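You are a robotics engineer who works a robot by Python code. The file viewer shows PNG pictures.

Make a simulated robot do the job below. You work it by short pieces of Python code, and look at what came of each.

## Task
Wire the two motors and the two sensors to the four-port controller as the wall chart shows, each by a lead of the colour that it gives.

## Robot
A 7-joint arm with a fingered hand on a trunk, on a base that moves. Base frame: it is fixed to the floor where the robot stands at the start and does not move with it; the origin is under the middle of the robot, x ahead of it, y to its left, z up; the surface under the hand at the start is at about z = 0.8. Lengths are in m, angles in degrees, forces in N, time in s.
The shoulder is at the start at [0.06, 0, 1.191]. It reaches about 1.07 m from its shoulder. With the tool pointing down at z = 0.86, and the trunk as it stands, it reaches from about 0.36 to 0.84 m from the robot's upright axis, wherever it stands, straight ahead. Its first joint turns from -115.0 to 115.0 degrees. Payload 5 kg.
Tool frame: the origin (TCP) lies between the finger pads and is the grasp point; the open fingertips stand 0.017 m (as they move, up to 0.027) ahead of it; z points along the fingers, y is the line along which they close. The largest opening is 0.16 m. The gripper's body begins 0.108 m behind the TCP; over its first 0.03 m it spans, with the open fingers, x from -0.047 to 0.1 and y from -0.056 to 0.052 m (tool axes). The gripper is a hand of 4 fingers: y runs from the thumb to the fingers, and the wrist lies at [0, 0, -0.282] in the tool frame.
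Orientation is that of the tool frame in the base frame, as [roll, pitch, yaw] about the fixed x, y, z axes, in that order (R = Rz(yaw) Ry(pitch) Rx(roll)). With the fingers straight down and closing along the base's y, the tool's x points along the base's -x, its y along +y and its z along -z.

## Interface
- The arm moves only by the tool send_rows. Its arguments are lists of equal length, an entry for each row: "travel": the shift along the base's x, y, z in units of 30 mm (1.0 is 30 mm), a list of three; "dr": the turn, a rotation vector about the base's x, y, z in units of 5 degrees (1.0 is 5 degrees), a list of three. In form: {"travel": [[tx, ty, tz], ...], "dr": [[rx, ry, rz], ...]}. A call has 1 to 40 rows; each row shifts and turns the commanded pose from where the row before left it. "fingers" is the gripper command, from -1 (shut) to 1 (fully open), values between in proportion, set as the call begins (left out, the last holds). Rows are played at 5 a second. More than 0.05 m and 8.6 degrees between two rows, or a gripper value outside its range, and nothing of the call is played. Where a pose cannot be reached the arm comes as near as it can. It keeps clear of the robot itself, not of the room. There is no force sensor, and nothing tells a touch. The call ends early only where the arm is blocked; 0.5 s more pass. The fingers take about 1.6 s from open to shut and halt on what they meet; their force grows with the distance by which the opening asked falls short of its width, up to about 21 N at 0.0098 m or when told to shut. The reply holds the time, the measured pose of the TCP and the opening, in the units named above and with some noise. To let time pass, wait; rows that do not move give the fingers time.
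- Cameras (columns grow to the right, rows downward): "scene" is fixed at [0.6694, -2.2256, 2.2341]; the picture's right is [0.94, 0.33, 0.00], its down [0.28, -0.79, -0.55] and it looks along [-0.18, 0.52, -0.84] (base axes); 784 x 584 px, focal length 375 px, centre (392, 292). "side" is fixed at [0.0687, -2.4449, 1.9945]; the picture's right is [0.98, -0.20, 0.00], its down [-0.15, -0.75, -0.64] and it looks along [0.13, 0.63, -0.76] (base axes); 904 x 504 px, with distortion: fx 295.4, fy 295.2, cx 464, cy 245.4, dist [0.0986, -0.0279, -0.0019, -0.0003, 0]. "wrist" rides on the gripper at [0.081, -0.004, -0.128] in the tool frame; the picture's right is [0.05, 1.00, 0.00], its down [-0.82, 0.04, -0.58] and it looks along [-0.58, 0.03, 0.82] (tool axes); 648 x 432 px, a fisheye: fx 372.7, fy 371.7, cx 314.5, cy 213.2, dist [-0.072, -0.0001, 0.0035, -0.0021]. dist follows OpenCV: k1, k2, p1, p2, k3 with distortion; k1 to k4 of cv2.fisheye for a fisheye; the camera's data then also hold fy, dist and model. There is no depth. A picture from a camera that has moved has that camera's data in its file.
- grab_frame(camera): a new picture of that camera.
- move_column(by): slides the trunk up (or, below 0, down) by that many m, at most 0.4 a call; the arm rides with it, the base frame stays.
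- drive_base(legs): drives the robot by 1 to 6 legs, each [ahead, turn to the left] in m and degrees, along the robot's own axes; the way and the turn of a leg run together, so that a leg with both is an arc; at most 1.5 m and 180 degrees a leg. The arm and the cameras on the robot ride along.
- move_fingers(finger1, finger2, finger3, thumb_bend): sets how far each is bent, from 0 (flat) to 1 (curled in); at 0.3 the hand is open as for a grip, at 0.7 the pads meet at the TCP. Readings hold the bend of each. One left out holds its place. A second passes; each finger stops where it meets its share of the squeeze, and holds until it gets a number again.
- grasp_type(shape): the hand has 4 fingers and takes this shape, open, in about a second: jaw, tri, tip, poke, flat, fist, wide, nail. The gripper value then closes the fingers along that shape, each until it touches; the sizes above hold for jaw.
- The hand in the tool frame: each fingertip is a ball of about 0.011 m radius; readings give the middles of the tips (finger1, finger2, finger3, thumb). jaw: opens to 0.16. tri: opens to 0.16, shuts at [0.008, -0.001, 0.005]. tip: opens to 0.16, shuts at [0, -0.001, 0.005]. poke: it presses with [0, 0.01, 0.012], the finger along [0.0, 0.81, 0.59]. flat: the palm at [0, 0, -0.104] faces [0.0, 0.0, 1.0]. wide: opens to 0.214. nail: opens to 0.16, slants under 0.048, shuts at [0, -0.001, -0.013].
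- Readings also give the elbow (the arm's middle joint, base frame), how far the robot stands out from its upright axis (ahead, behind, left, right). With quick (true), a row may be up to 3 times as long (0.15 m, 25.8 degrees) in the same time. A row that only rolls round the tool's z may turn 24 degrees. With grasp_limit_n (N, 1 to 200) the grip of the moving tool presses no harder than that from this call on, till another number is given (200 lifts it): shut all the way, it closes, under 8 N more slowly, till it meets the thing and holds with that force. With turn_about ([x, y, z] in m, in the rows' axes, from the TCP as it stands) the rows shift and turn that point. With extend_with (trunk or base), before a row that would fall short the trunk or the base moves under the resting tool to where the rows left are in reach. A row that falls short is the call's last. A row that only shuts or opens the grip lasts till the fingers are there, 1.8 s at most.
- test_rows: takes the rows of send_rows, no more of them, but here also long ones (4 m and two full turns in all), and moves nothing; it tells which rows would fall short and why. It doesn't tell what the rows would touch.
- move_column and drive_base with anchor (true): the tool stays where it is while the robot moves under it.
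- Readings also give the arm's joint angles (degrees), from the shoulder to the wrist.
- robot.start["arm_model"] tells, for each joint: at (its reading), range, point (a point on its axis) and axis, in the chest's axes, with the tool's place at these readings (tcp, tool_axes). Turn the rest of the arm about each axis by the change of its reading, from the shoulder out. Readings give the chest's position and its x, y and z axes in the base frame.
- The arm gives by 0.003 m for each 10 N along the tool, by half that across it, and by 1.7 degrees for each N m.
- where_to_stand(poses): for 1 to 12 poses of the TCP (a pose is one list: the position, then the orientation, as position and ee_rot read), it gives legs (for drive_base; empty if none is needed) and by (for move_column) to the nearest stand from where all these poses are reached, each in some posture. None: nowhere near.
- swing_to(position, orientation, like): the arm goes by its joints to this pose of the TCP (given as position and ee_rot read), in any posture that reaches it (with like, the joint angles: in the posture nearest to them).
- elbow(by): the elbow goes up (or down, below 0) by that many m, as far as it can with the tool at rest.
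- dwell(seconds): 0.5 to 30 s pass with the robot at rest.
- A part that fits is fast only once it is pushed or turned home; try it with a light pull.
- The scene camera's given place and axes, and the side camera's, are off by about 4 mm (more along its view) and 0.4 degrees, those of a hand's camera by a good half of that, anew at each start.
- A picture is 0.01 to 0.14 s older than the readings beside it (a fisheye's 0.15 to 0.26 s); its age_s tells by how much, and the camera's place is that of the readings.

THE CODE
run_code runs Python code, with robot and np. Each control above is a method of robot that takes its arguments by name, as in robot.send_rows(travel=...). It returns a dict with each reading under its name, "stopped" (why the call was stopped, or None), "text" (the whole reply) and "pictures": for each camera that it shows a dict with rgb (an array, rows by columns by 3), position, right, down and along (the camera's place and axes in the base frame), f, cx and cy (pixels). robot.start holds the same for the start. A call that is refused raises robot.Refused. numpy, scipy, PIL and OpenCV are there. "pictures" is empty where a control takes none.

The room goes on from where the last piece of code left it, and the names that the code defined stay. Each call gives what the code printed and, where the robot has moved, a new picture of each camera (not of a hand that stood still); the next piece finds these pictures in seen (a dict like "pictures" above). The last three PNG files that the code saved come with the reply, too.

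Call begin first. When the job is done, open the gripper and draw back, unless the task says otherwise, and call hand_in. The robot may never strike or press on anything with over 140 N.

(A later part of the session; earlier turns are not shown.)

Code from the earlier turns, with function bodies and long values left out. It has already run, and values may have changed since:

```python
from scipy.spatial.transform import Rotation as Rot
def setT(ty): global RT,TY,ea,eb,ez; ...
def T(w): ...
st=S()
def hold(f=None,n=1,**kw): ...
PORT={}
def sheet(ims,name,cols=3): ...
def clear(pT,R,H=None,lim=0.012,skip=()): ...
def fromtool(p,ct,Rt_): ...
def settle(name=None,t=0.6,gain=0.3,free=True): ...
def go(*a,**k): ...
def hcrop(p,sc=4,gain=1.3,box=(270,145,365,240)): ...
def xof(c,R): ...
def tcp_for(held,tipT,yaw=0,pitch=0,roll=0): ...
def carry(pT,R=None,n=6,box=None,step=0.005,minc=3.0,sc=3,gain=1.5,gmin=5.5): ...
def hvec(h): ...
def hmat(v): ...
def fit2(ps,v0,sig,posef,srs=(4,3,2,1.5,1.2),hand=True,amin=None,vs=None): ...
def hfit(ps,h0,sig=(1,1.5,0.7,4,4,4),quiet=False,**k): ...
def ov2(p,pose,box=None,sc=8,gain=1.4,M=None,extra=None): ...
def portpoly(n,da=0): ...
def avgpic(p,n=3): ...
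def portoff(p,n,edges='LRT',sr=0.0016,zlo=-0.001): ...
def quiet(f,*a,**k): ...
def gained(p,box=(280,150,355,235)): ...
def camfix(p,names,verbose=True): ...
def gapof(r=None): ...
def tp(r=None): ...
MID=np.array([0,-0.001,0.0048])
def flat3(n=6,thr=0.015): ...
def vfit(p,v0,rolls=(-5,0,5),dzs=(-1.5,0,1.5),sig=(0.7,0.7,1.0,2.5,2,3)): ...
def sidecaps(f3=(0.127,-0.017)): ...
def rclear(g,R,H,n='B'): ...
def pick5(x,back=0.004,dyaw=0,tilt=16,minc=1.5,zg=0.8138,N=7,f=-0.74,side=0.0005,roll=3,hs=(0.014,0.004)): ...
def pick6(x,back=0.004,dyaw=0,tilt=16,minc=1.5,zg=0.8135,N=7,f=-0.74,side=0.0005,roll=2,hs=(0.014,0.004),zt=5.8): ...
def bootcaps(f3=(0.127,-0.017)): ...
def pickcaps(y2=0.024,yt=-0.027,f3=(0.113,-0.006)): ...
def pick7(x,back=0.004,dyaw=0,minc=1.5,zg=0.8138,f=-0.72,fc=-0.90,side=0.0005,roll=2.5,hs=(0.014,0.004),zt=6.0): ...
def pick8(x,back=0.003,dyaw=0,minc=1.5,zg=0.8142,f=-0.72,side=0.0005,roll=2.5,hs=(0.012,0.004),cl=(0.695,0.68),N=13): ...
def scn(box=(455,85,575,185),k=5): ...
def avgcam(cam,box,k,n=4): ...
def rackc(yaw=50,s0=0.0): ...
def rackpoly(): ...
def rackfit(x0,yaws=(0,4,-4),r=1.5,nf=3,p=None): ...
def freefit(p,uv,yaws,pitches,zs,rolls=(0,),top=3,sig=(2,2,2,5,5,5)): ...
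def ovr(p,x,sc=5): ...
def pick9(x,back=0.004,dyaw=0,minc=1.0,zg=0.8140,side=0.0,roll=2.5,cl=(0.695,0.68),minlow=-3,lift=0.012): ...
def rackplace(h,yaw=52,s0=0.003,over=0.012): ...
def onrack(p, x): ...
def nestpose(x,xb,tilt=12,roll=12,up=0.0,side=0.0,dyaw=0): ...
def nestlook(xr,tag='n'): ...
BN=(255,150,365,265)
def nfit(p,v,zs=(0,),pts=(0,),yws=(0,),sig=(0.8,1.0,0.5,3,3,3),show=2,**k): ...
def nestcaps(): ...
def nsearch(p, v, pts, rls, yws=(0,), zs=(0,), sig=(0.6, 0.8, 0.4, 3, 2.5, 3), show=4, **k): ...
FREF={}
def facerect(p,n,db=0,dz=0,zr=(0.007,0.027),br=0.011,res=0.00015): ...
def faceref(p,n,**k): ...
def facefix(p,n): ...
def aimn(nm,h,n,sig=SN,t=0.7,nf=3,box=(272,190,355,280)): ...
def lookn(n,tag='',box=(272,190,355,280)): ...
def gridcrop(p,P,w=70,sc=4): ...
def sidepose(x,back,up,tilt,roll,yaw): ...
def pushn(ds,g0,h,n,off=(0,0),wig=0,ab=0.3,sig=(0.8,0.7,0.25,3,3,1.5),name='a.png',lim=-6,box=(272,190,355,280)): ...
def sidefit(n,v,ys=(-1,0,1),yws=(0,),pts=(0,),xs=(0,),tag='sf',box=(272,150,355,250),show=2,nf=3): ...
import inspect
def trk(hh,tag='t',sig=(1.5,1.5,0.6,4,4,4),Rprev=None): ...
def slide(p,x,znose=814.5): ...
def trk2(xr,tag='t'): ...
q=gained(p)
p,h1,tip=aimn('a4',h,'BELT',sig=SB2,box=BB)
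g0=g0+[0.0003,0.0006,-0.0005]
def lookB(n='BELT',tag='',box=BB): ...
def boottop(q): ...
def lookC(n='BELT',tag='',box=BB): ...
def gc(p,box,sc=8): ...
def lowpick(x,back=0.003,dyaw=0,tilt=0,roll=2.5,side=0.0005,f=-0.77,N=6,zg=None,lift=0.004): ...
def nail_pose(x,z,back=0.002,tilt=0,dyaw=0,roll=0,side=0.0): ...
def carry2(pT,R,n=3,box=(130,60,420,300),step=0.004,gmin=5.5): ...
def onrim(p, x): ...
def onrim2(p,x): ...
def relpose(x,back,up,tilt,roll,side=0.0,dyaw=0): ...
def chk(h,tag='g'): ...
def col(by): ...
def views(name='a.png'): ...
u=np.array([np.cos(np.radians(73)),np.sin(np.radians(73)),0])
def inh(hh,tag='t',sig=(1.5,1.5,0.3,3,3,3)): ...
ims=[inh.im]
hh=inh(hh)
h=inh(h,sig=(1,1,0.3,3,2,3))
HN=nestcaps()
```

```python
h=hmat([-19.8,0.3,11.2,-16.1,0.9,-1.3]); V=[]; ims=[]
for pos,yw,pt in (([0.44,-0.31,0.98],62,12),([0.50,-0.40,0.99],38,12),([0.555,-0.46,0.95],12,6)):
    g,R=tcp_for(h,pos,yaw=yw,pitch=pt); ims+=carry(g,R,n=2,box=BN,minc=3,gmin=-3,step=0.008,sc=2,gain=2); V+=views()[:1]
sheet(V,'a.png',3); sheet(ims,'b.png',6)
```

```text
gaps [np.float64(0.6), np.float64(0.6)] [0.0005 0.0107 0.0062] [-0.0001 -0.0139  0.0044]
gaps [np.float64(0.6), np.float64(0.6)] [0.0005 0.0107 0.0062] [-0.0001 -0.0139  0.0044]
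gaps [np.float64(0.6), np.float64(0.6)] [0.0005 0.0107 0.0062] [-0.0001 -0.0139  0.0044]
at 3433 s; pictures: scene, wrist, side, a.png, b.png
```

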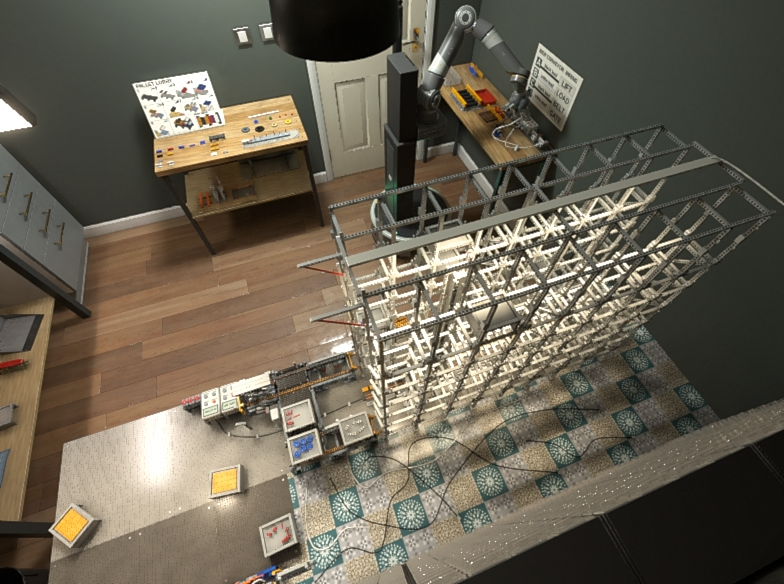

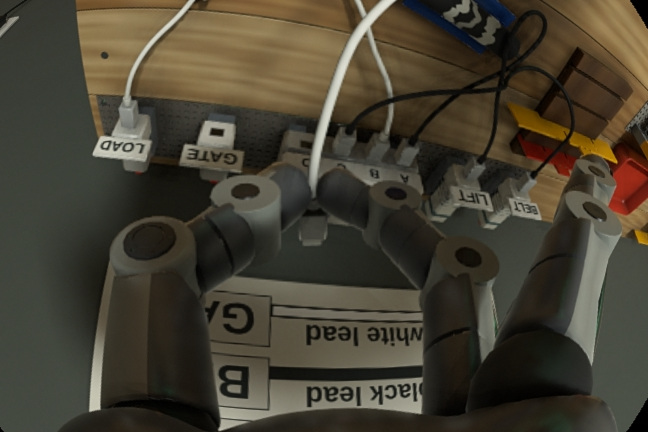

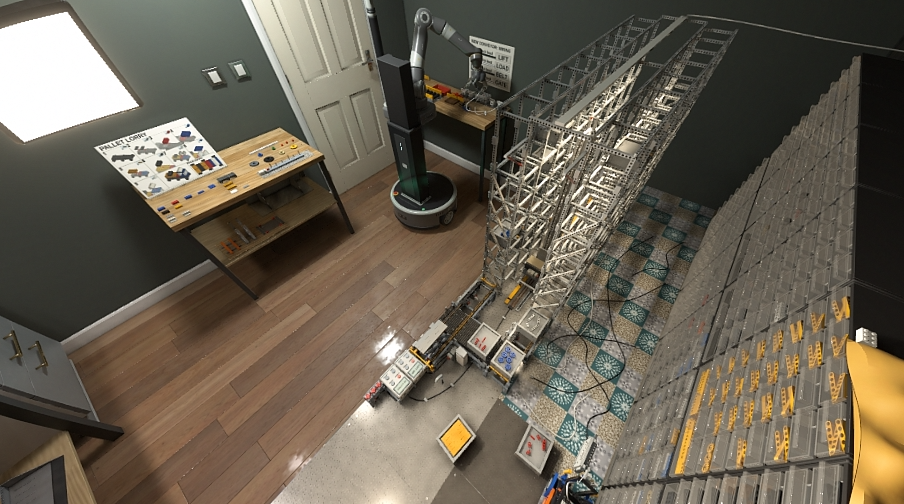

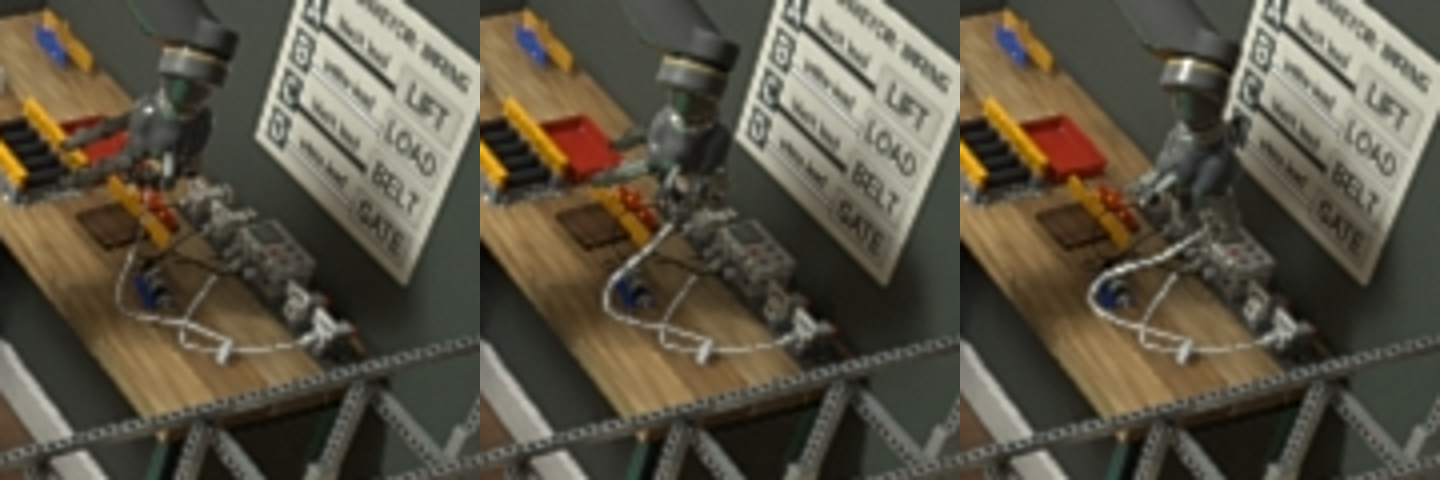

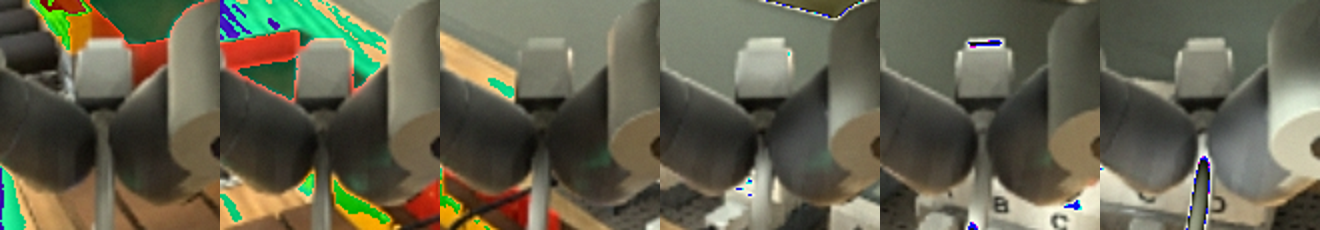

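```python
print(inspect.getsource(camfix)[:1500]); print(list(FREF.keys()),[v[1] for v in FREF.values()])
g,R=tcp_for(h,PORT['D']+[-0.035,-0.012,0.03]); carry(g,R,n=2,box=BN,minc=2,gmin=-3,step=0.006)
g,R=tcp_for(h,PORT['D']+[-0.025,-0.006,0.002]); carry(g,R,n=1,box=BN,minc=2,gmin=-3,step=0.005)
p=avgpic(settle('n',gain=0.3),4)
for rl in (-5,0,5): hh=nfit(p,[-19.8,0.3,11.2,-16.1,0.9,rl],zs=(0,),pts=(-3,0,3),yws=(-3,0,3),show=1,sig=(0.8,1.0,0.2,3,3,2))
hh=nfit(p,[-19.8,0.3,11.2,-16.1,0.9,-1],zs=(0,),pts=(-3,0,3),yws=(-3,0,3),show=2,sig=(0.8,1.0,0.2,3,3,3))
sheet([ov2(gained(p),fromtool(p,*hh),box=(272,190,355,290),sc=8,gain=1.0,extra=[portpoly('D')]),hcrop(gained(p),8,1.0,(272,190,355,290))],'a.png',2)
```

```text
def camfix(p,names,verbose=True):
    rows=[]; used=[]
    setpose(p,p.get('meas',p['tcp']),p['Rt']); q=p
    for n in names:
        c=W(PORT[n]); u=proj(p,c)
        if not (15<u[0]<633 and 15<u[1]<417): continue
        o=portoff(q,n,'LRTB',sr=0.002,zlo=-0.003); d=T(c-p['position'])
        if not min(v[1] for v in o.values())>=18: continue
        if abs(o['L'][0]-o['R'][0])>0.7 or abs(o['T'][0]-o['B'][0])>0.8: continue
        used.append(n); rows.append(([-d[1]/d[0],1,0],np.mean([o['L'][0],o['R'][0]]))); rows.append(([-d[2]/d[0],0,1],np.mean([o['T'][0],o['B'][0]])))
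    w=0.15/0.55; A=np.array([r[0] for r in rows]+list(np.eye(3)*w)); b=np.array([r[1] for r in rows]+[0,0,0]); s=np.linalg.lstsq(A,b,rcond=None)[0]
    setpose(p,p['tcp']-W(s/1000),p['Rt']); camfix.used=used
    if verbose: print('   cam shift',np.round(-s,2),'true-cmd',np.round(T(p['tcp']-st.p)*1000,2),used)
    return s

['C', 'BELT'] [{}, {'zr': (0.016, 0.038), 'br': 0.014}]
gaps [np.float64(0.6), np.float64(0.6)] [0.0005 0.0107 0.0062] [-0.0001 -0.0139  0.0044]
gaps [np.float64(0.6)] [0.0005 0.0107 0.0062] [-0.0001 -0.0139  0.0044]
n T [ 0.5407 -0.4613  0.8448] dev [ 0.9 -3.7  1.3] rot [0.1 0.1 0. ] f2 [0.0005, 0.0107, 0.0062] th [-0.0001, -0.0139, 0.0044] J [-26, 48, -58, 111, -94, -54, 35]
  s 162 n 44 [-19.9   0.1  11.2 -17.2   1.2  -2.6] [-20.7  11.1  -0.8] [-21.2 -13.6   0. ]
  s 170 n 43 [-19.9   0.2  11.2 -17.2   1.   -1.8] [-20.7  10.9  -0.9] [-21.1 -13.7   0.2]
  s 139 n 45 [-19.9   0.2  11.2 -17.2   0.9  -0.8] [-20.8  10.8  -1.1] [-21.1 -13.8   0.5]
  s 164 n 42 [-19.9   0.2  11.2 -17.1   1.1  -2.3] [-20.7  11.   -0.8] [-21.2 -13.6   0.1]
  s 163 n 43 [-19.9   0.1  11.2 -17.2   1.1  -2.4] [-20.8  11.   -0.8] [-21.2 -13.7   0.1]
at 3439 s; pictures: scene, wrist, side, a.png
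```

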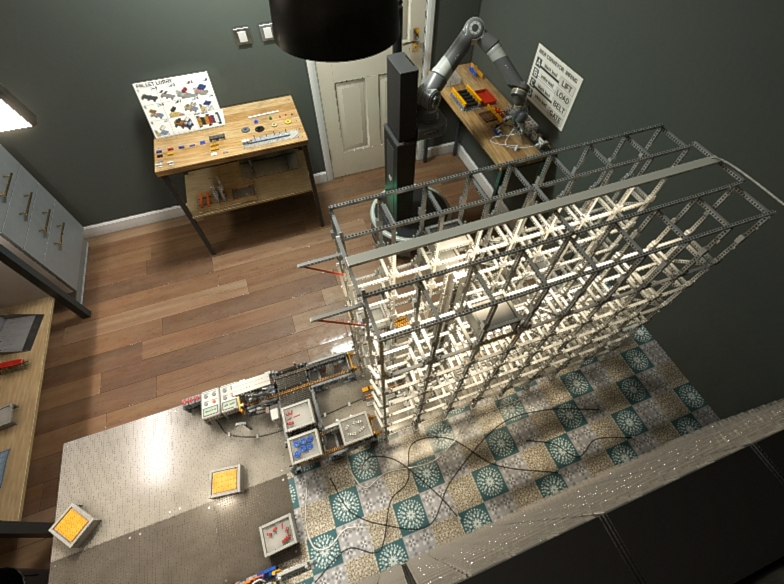

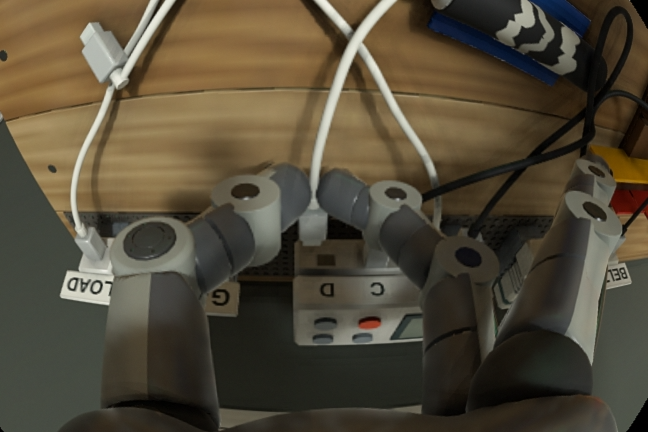

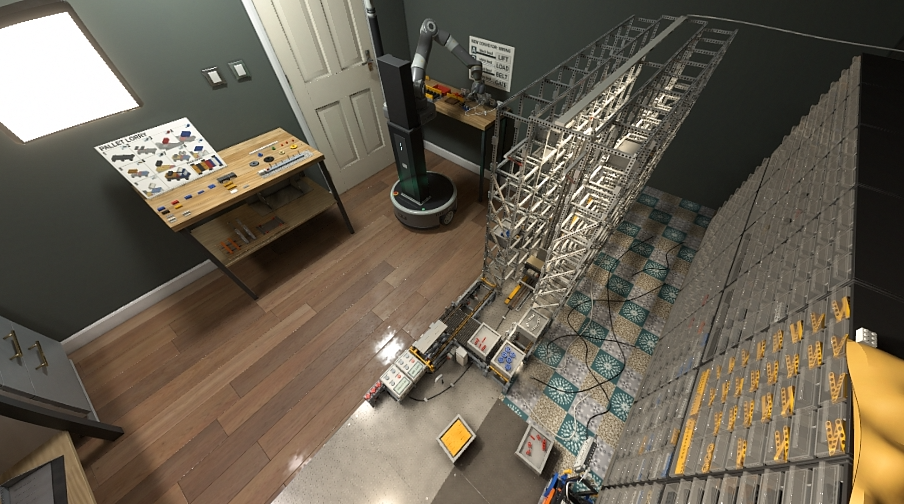

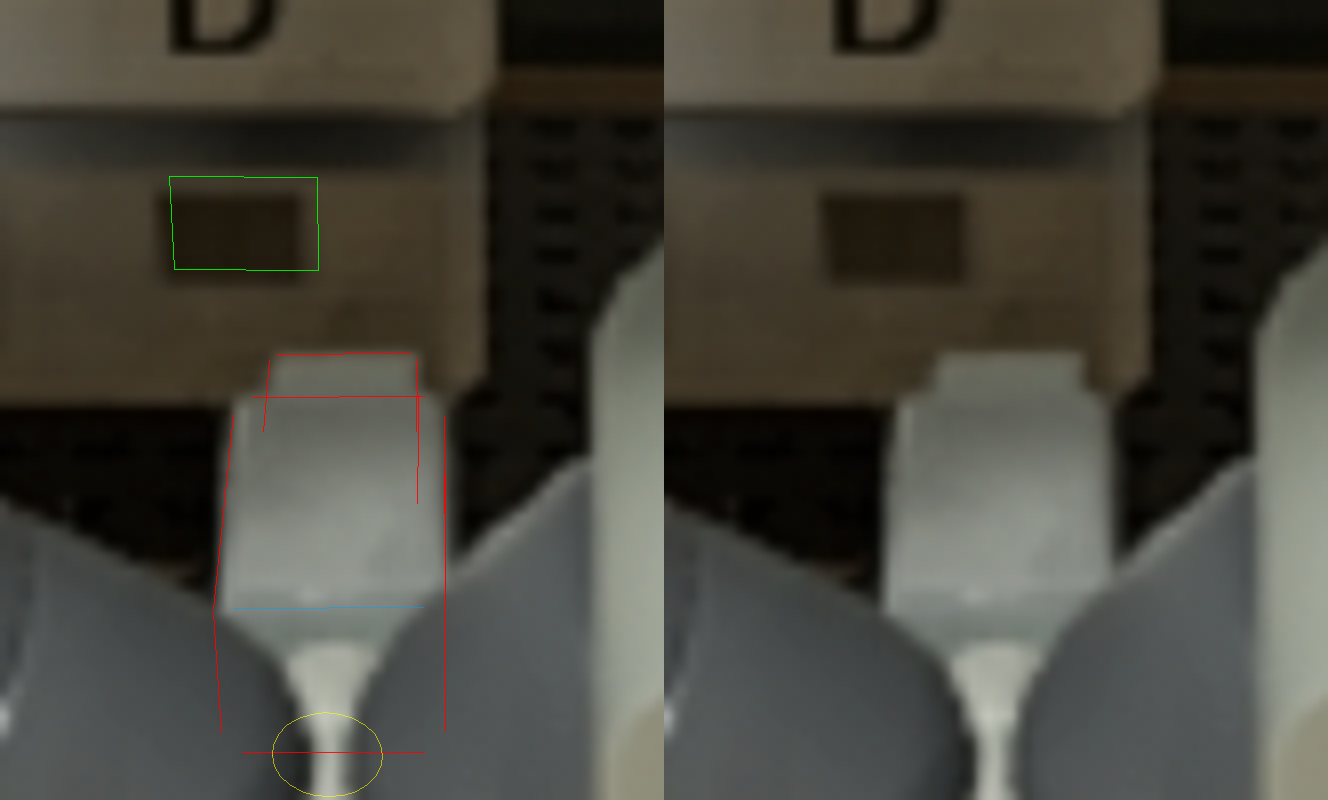

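```python
h=hmat([-19.9,0.2,11.2,-17.2,1.1,-2.0])
g,R=tcp_for(h,PORT['D']+[-0.015,0,0]); dv=p['dev']/1000; go(g-dv*0.7,R,step=0.003,astep=1)
p=avgpic(settle('n',gain=0,free=False),4); q=gained(p); faceref(q,'D'); print(portoff(q,'D','LRTB',sr=0.002,zlo=-0.003))
p,h1,tip=aimn('a0',h,'D'); ims=[aimn.im]
g0=T(st.p)-tip/1000
go(g0+[-0.005,0,0],step=0.002); p,h1,tip=aimn('a1',h,'D'); ims.append(aimn.im); sheet(ims+[aimn.raw],'a.png',3)
```

```text
n T [ 0.5505 -0.453   0.8415] dev [ 1.2 -2.2  0.6] rot [-0.  -0.1 -0.2] f2 [0.0005, 0.0107, 0.0062] th [-0.0001, -0.0139, 0.0044] J [-26, 48, -57, 110, -92, -53, 35]
   cam shift [-0. -0. -0.] true-cmd [ 1.18 -2.17  0.65] []
Traceback (most recent call last):
  File "code572", line 3, in <module>
    p=avgpic(settle('n',gain=0,free=False),4); q=gained(p); faceref(q,'D'); print(portoff(q,'D','LRTB',sr=0.002,zlo=-0.003))
                                                            ~~~~~~~^^^^^^^
  File "code451", line 7, in faceref
    camfix(p,(n,),True); assert camfix.used; FREF[n]=(facerect(p,n,**k),k)
                                ^^^^^^^^^^^
AssertionError
at 3441 s; pictures: scene, wrist, side
```

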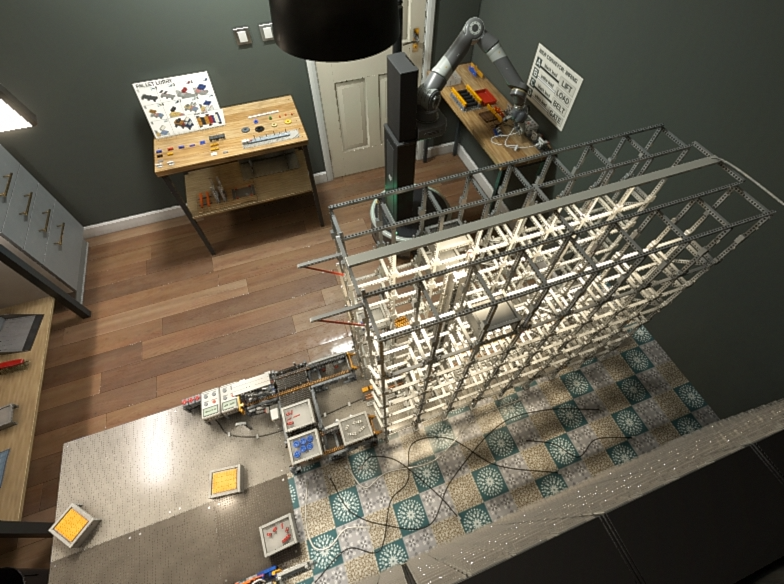

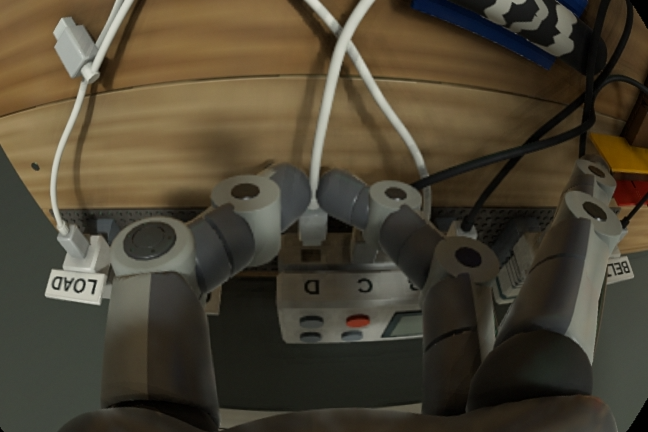

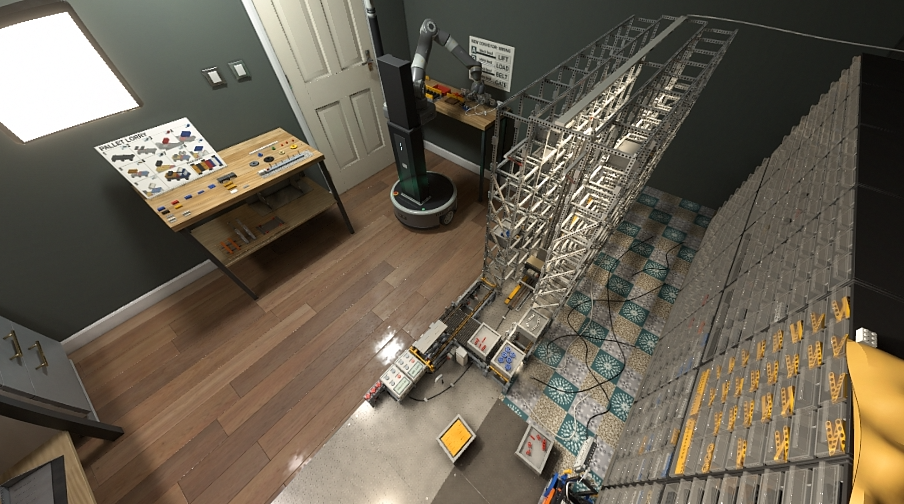

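```python
print(portoff(q,'D','LRTB',sr=0.002,zlo=-0.003)); ims=[ov2(q,fromtool(p,*h),box=(272,200,355,300),sc=6,gain=1.0,extra=[portpoly('D')])]
go(T(st.p)+[-0.006,0,0],step=0.002)
p=avgpic(settle('n',gain=0,free=False),5); q=gained(p); print(portoff(q,'D','LRTB',sr=0.002,zlo=-0.003),portoff(q,'D','LRTB',sr=0.003,zlo=-0.003))
ims.append(ov2(q,fromtool(p,*h),box=(272,200,355,300),sc=6,gain=1.0,extra=[portpoly('D')])); sheet(ims,'a.png',2)
```

```text
{'L': (0.11, 62), 'R': (-0.13, 66), 'T': (-0.05, 46), 'B': (-1.24, 67)}
n T [ 0.5453 -0.4533  0.8425] dev [ 2.  -2.5  1.6] rot [-0.1 -0.1 -0.3] f2 [0.0005, 0.0107, 0.0062] th [-0.0001, -0.0139, 0.0044] J [-26, 48, -57, 111, -92, -53, 34]
{'L': (-0.03, 66), 'R': (0.13, 72), 'T': (0.27, 66), 'B': (0.07, 28)} {'L': (-0.03, 66), 'R': (0.13, 72), 'T': (0.27, 66), 'B': (0.07, 28)}
at 3443 s; pictures: scene, wrist, side, a.png
```

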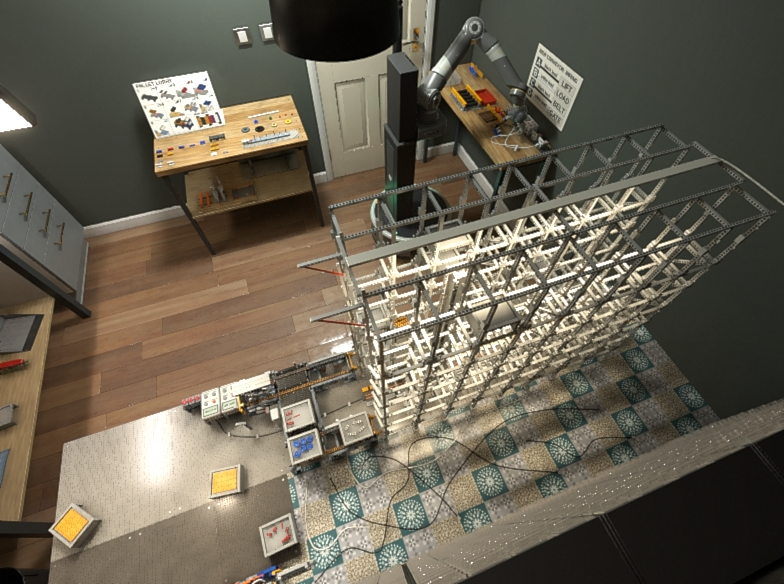

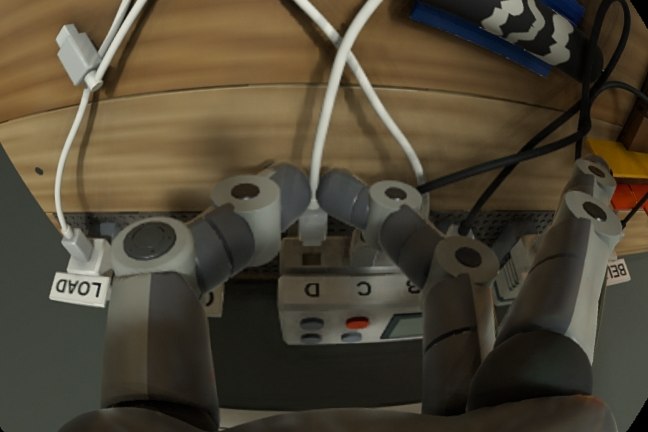

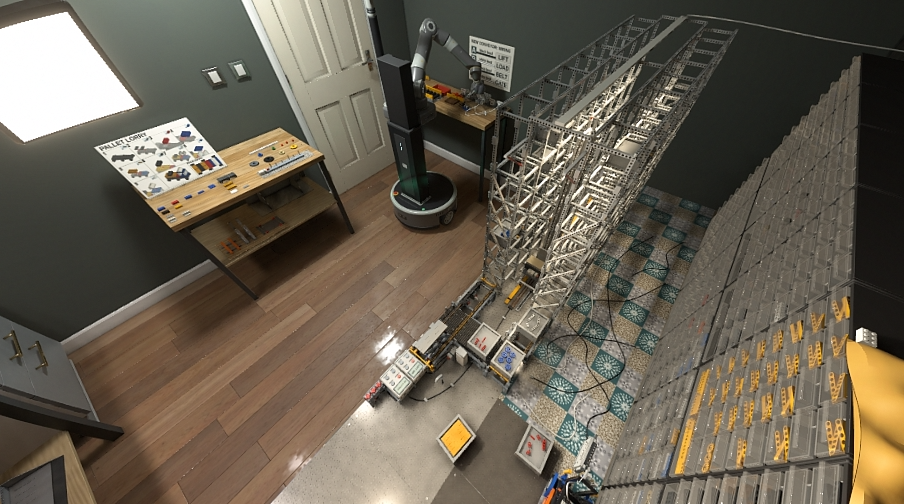

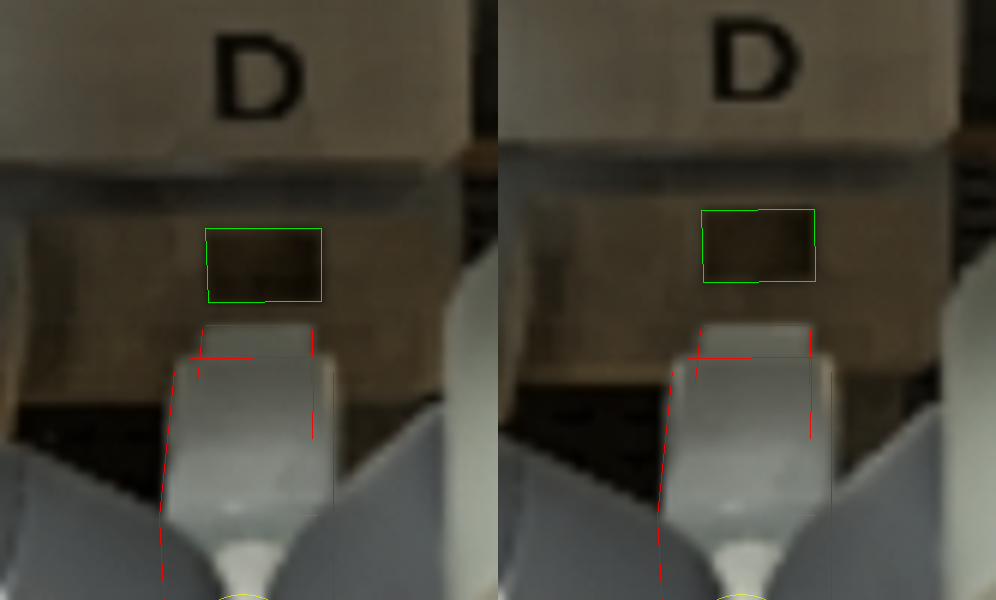

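```python
faceref(q,'D'); ims=[]
p,h1,tip=aimn('a0',h,'D'); g0=T(st.p)-tip/1000
for d in (-11,-5):
    go(g0+[d/1000,0,0],step=0.002); p,h1,tip=aimn('a1',h,'D'); ims.append(aimn.im); print('   port',portoff(gained(p),'D','LRT',sr=0.0015,zlo=0.0))
sheet(ims+[aimn.raw],'a.png',3)
```

```text
cam shift [-0.07 -0.05 -0.12] true-cmd [ 1.9  -2.57  1.5 ] ['D']
a0 give [ 1.9 -2.6  1.5] h [-20.   -0.1  11.1 -16.5   1.2  -2. ] tip [-19.64  -0.47   0.99] ypr [-0.2  0.8 -0.1] q 1.00 d 24.7
a1 give [ 1.2 -1.9  1.7] h [-20.   -0.   11.1 -16.4   1.1  -2.1] tip [-11.72   0.64   0.24] ypr [-0.4  0.9 -0.3] q 0.96 d 24.7
   port {'L': (-0.13, 67), 'R': (-0.16, 57), 'T': (-0.2, 61)}
a1 give [ 0.6 -2.1  1.1] h [-20.    0.   11.1 -17.    1.3  -2. ] tip [-6.41  0.64 -0.57] ypr [-0.   0.4 -0.1] q 0.96 d 24.7
   port {'L': (0.03, 39), 'R': (0.17, 56), 'T': (0.23, 50)}
at 3447 s; pictures: scene, wrist, side, a.png
```

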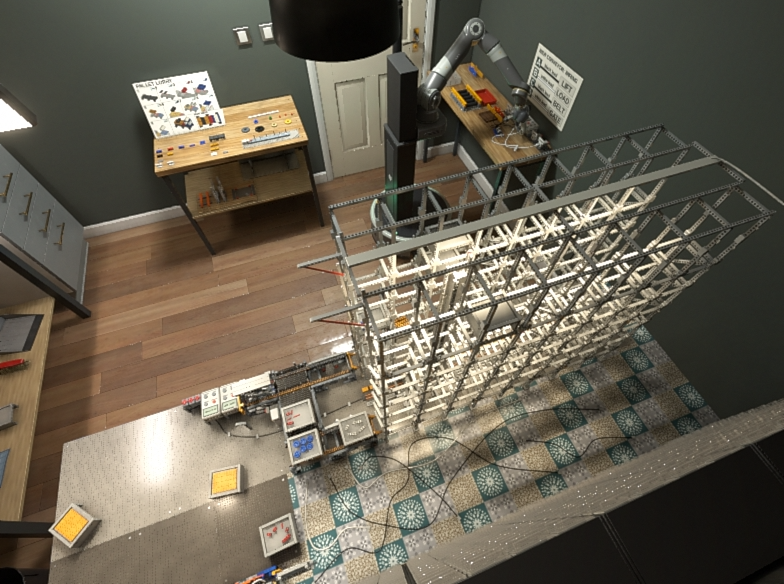

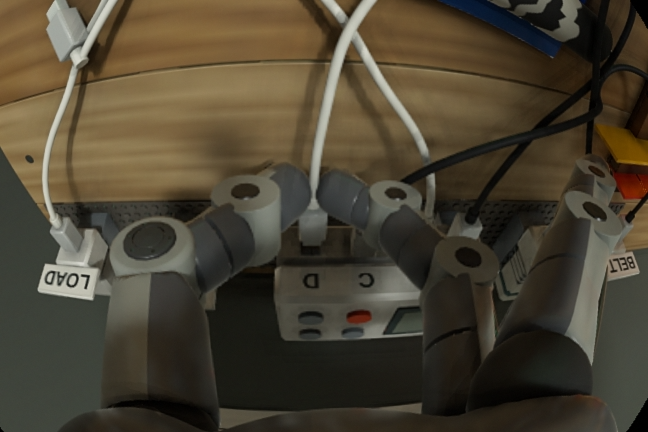

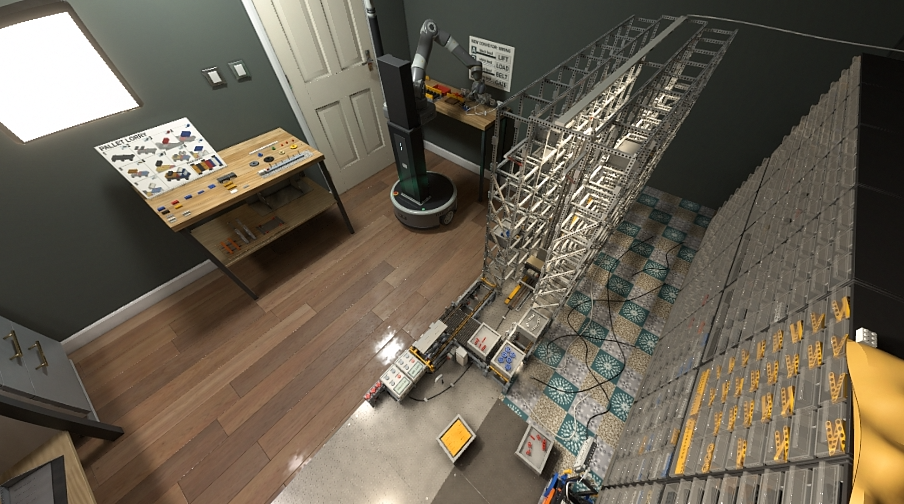

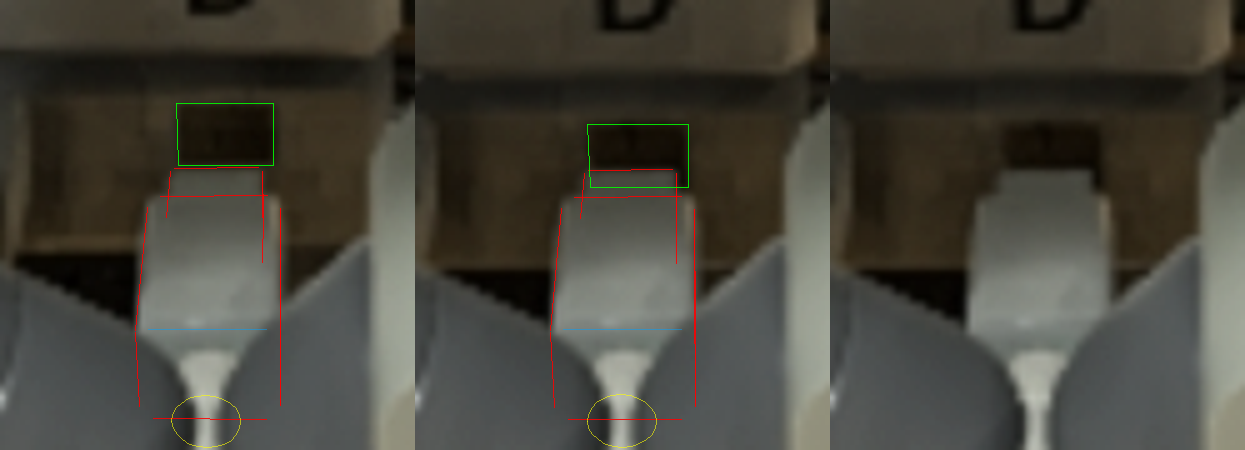

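```python
h=h1; g0=T(st.p)-np.array([tip[0],0.6,-0.7])/1000
h1=pushn([-2,-0.5,0.8,2.0],g0,h,'D',sig=(0.5,0.6,0.15,1.2,1.5,0.6),lim=-1.5)
```

```text
d-2 give [ 0.4 -2.   1. ] h [-20.    0.1  11.1 -16.6   1.2  -1.9] tip [-2.12  0.14  0.25] ypr [-0.2  0.8  0. ] q 0.96 d 24.7
d-0.5 give [ 0.6 -2.1  1.7] h [-20.1  -0.1  11.1 -16.3   0.9  -1.9] tip [-0.38 -0.28  1.04] ypr [-0.5  1.  -0. ] q 0.96 d 24.7
d0.8 give [ 1.1 -1.6  1.2] h [-20.1  -0.5  11.1 -15.8   0.1  -2. ] tip [ 1.42 -0.37  0.66] ypr [-1.4  1.5 -0.1] q 0.97 d 24.7
d2 give [ 0.7 -2.2  1.3] h [-20.1   0.   11.1 -15.6   0.5  -1.9] tip [ 2.25 -0.39  0.85] ypr [-1.   1.6  0. ] q 0.97 d 24.7
at 3453 s; pictures: scene, wrist, side, a.png
```

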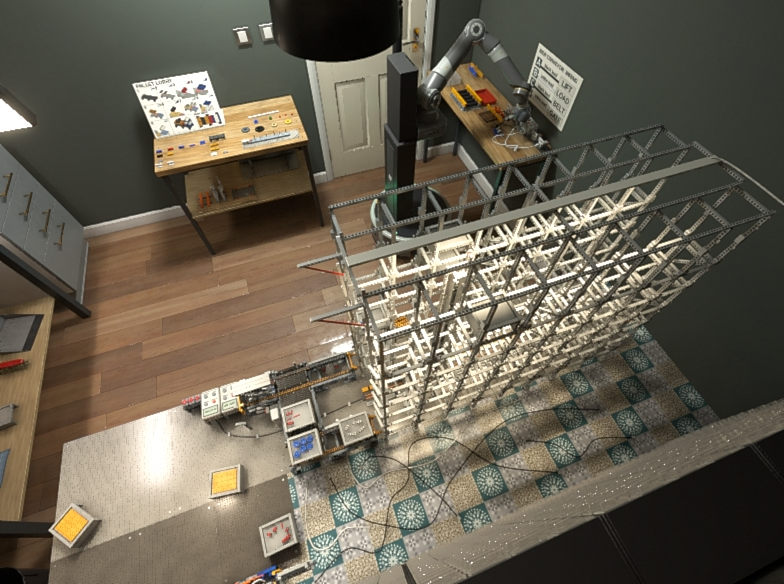

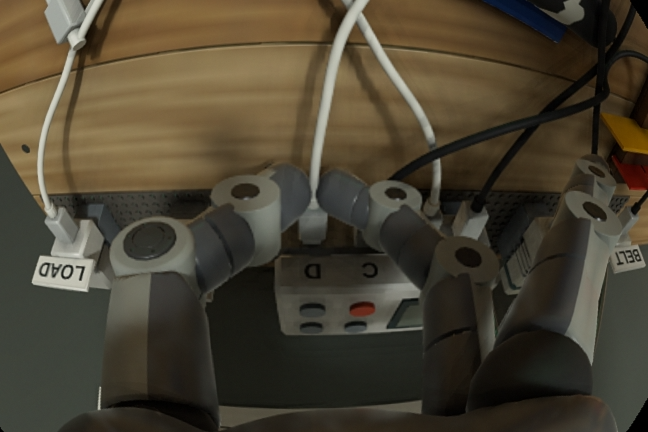

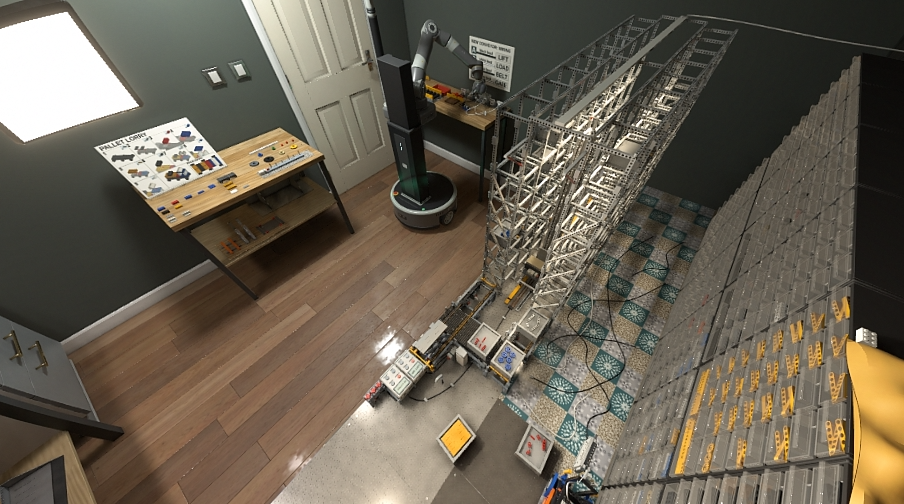

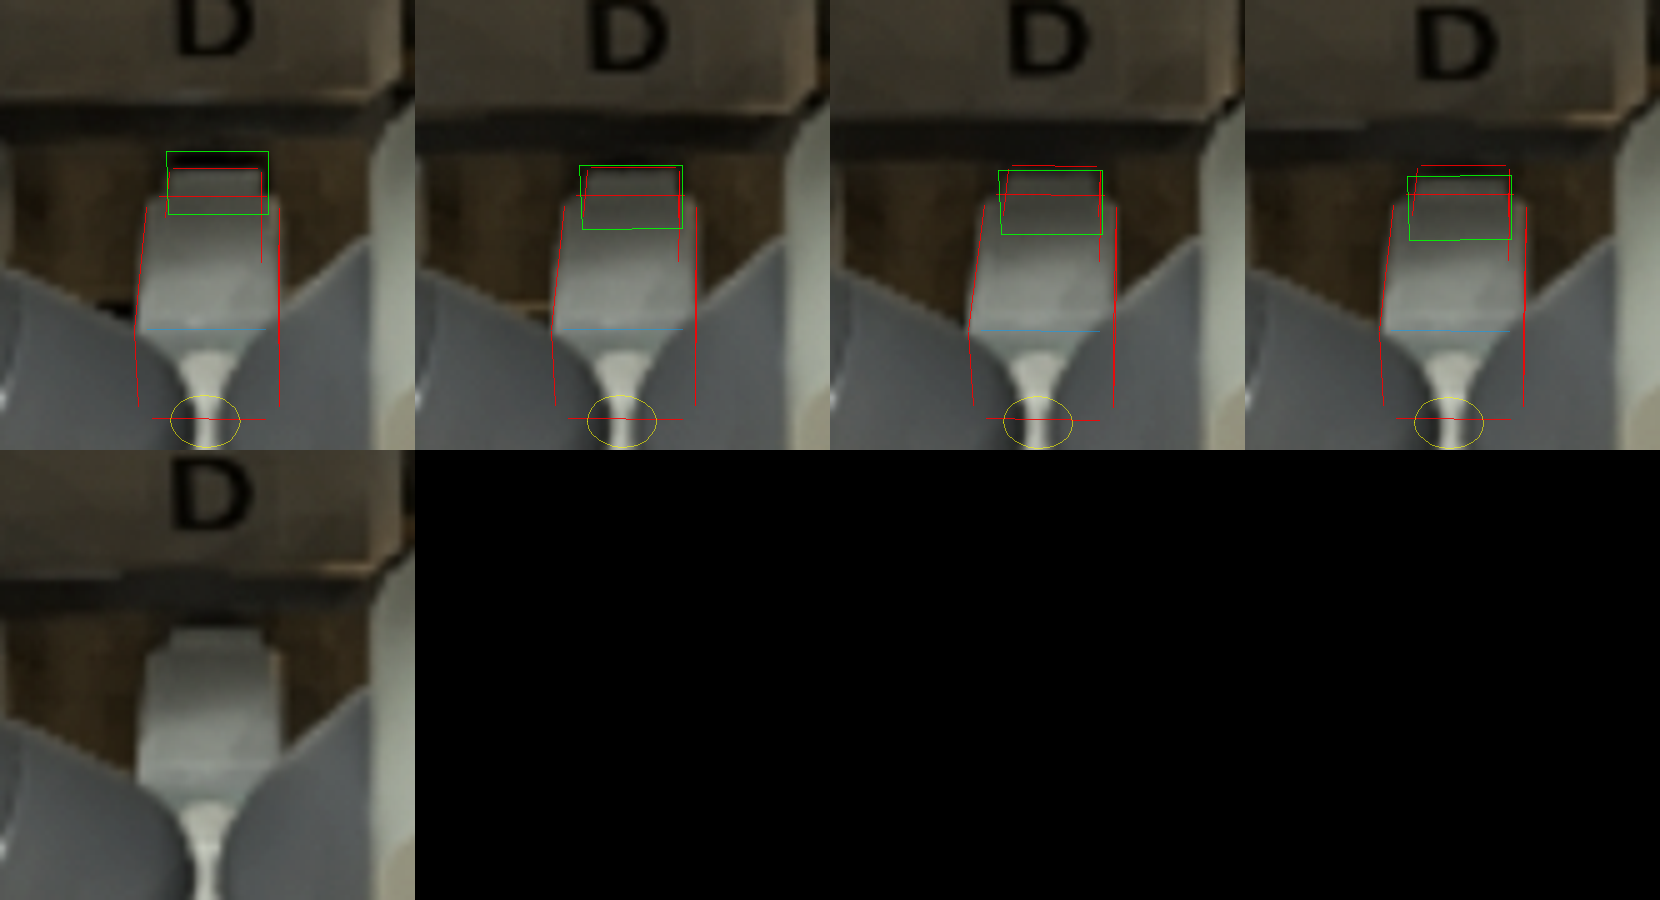

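```python
h=hmat([-20,0.05,11.1,-16.6,1.0,-2]); h1=pushn([3.2,4.4],g0,h,'D',off=(0.1,-0.2),wig=0.7,sig=(0.5,0.6,0.15,1.2,1.5,0.6),lim=-1.8)
piv=h[0]+h[1]@np.array([-0.0195,0,0]); print(np.round(piv*1000,1)); p=lookn('D','now')
for rl in (0,6,10):
    g,R=tcp_for(h,PORT['D']+[0.0095,0,0],roll=rl); print(rl,[float(v) for v in rclear(g,R,HN,'C')],clear(g,R,HN,lim=0.006,skip=('plC','btC')))
```

```text
d3.2 give [ 0.7 -2.2  1.3] h [-19.9  -0.1  11.1 -16.2   0.4  -1.8] tip [ 3.27 -0.38  0.32] ypr [-1.   1.   0.1] q 0.95 d 23.3
d4.4 give [-0.2 -1.8  1.7] h [-19.9  -0.3  11.1 -15.5  -0.6  -2.2] tip [ 3.55 -0.56  1.01] ypr [-2.1  1.7 -0.3] q 0.96 d 23.3
[-1.3 -0.3  5.5]
now give [-0.2 -1.7  1.7] pivot [-34.8   0.6   0.2] q 0.96 f2 [9.3 6.2] th [-13.9   4.4] dist 23.3 ang 4.4 bend
0 [-0.0, -2.3] {'f3/LIFTlab': -2.7}
6 [0.6, -0.5] {'f3/LIFTlab': 2.4}
10 [1.1, 0.6] {}
at 3459 s; pictures: scene, wrist, side, a.png
```

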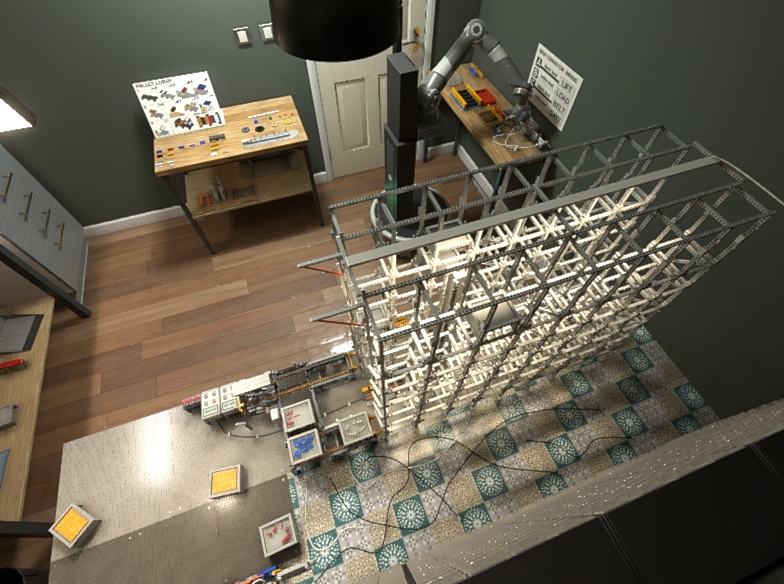

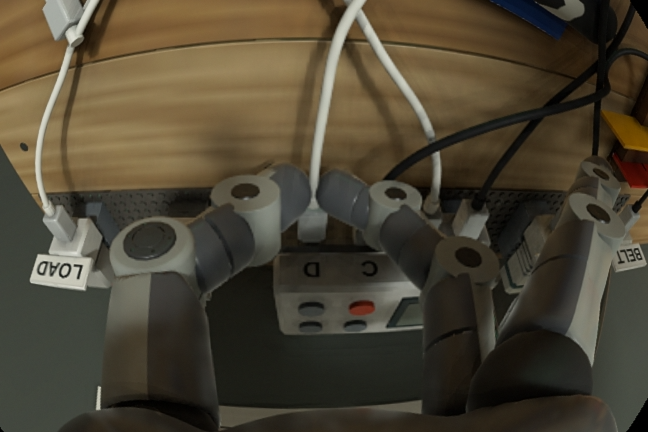

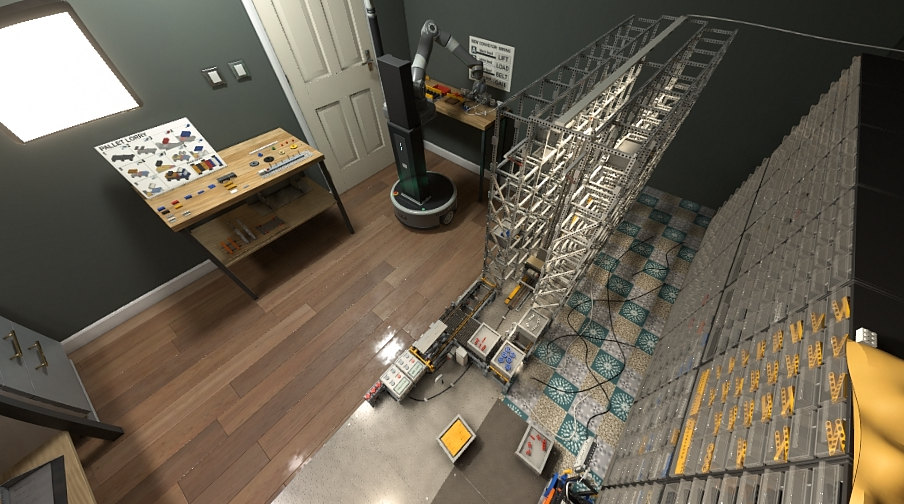

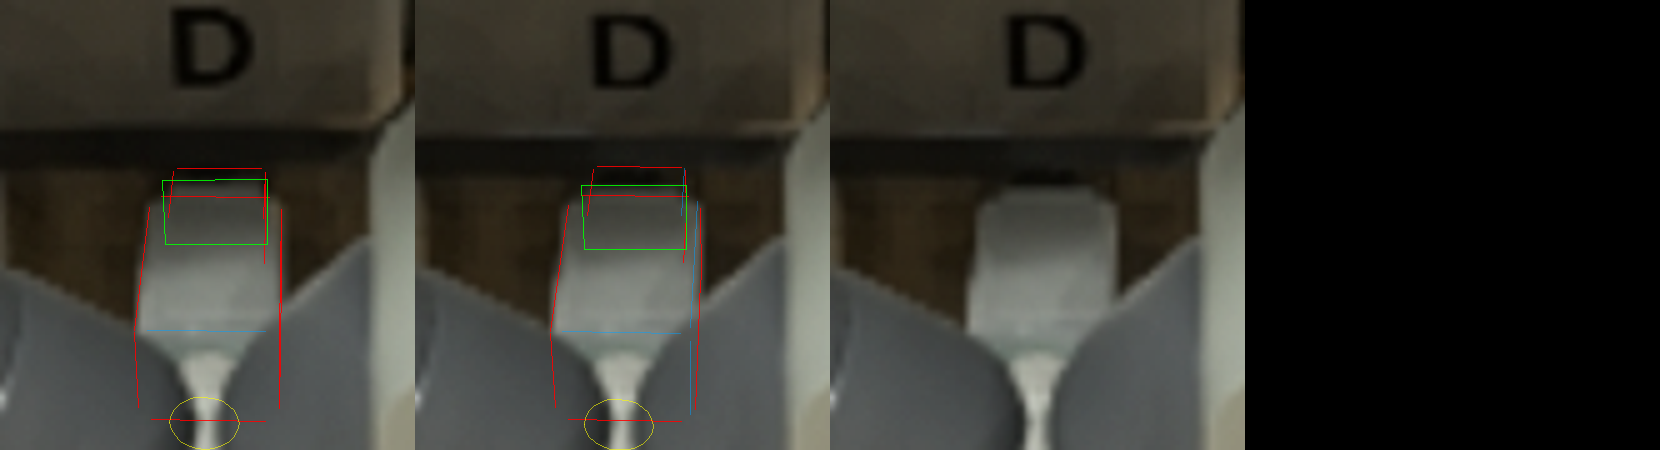

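```python
P0=T(st.p+st.R@piv)+[-0.0003,-0.0004,0]; Ra=st.R.copy(); ims=[]
for k in (1,2,3):
    Rn=RT@Rot.from_euler('x',3.4*k,degrees=True).as_matrix()@RT.T@Ra; go(P0-T(Rn@piv),Rn,step=0.001,astep=0.8)
    p=lookn('D','r%d'%k); ims.append(lookn.im)
    P0=P0-np.clip(np.array([0,p['piv'][1]-0.1,p['piv'][2]-0.1])*0.6,-0.6,0.6)/1000
sheet(ims+[lookn.raw],'a.png',4)
```

```text
r1 give [ 0.1 -1.4  1.5] pivot [-34.8   0.6   0.1] q 0.96 f2 [9.3 6.2] th [-13.9   4.4] dist 23.3 ang 4.4 bend
r2 give [ 0.5 -1.5  1. ] pivot [-34.4   0.2  -0.4] q 0.96 f2 [9.3 6.2] th [-13.9   4.4] dist 23.3 ang 4.4 bend
r3 give [ 0.1 -1.5  2.1] pivot [-34.7   0.1   1. ] q 0.96 f2 [9.3 6.2] th [-13.9   4.4] dist 23.3 ang 4.4 bend
at 3465 s; pictures: scene, wrist, side, a.png
```

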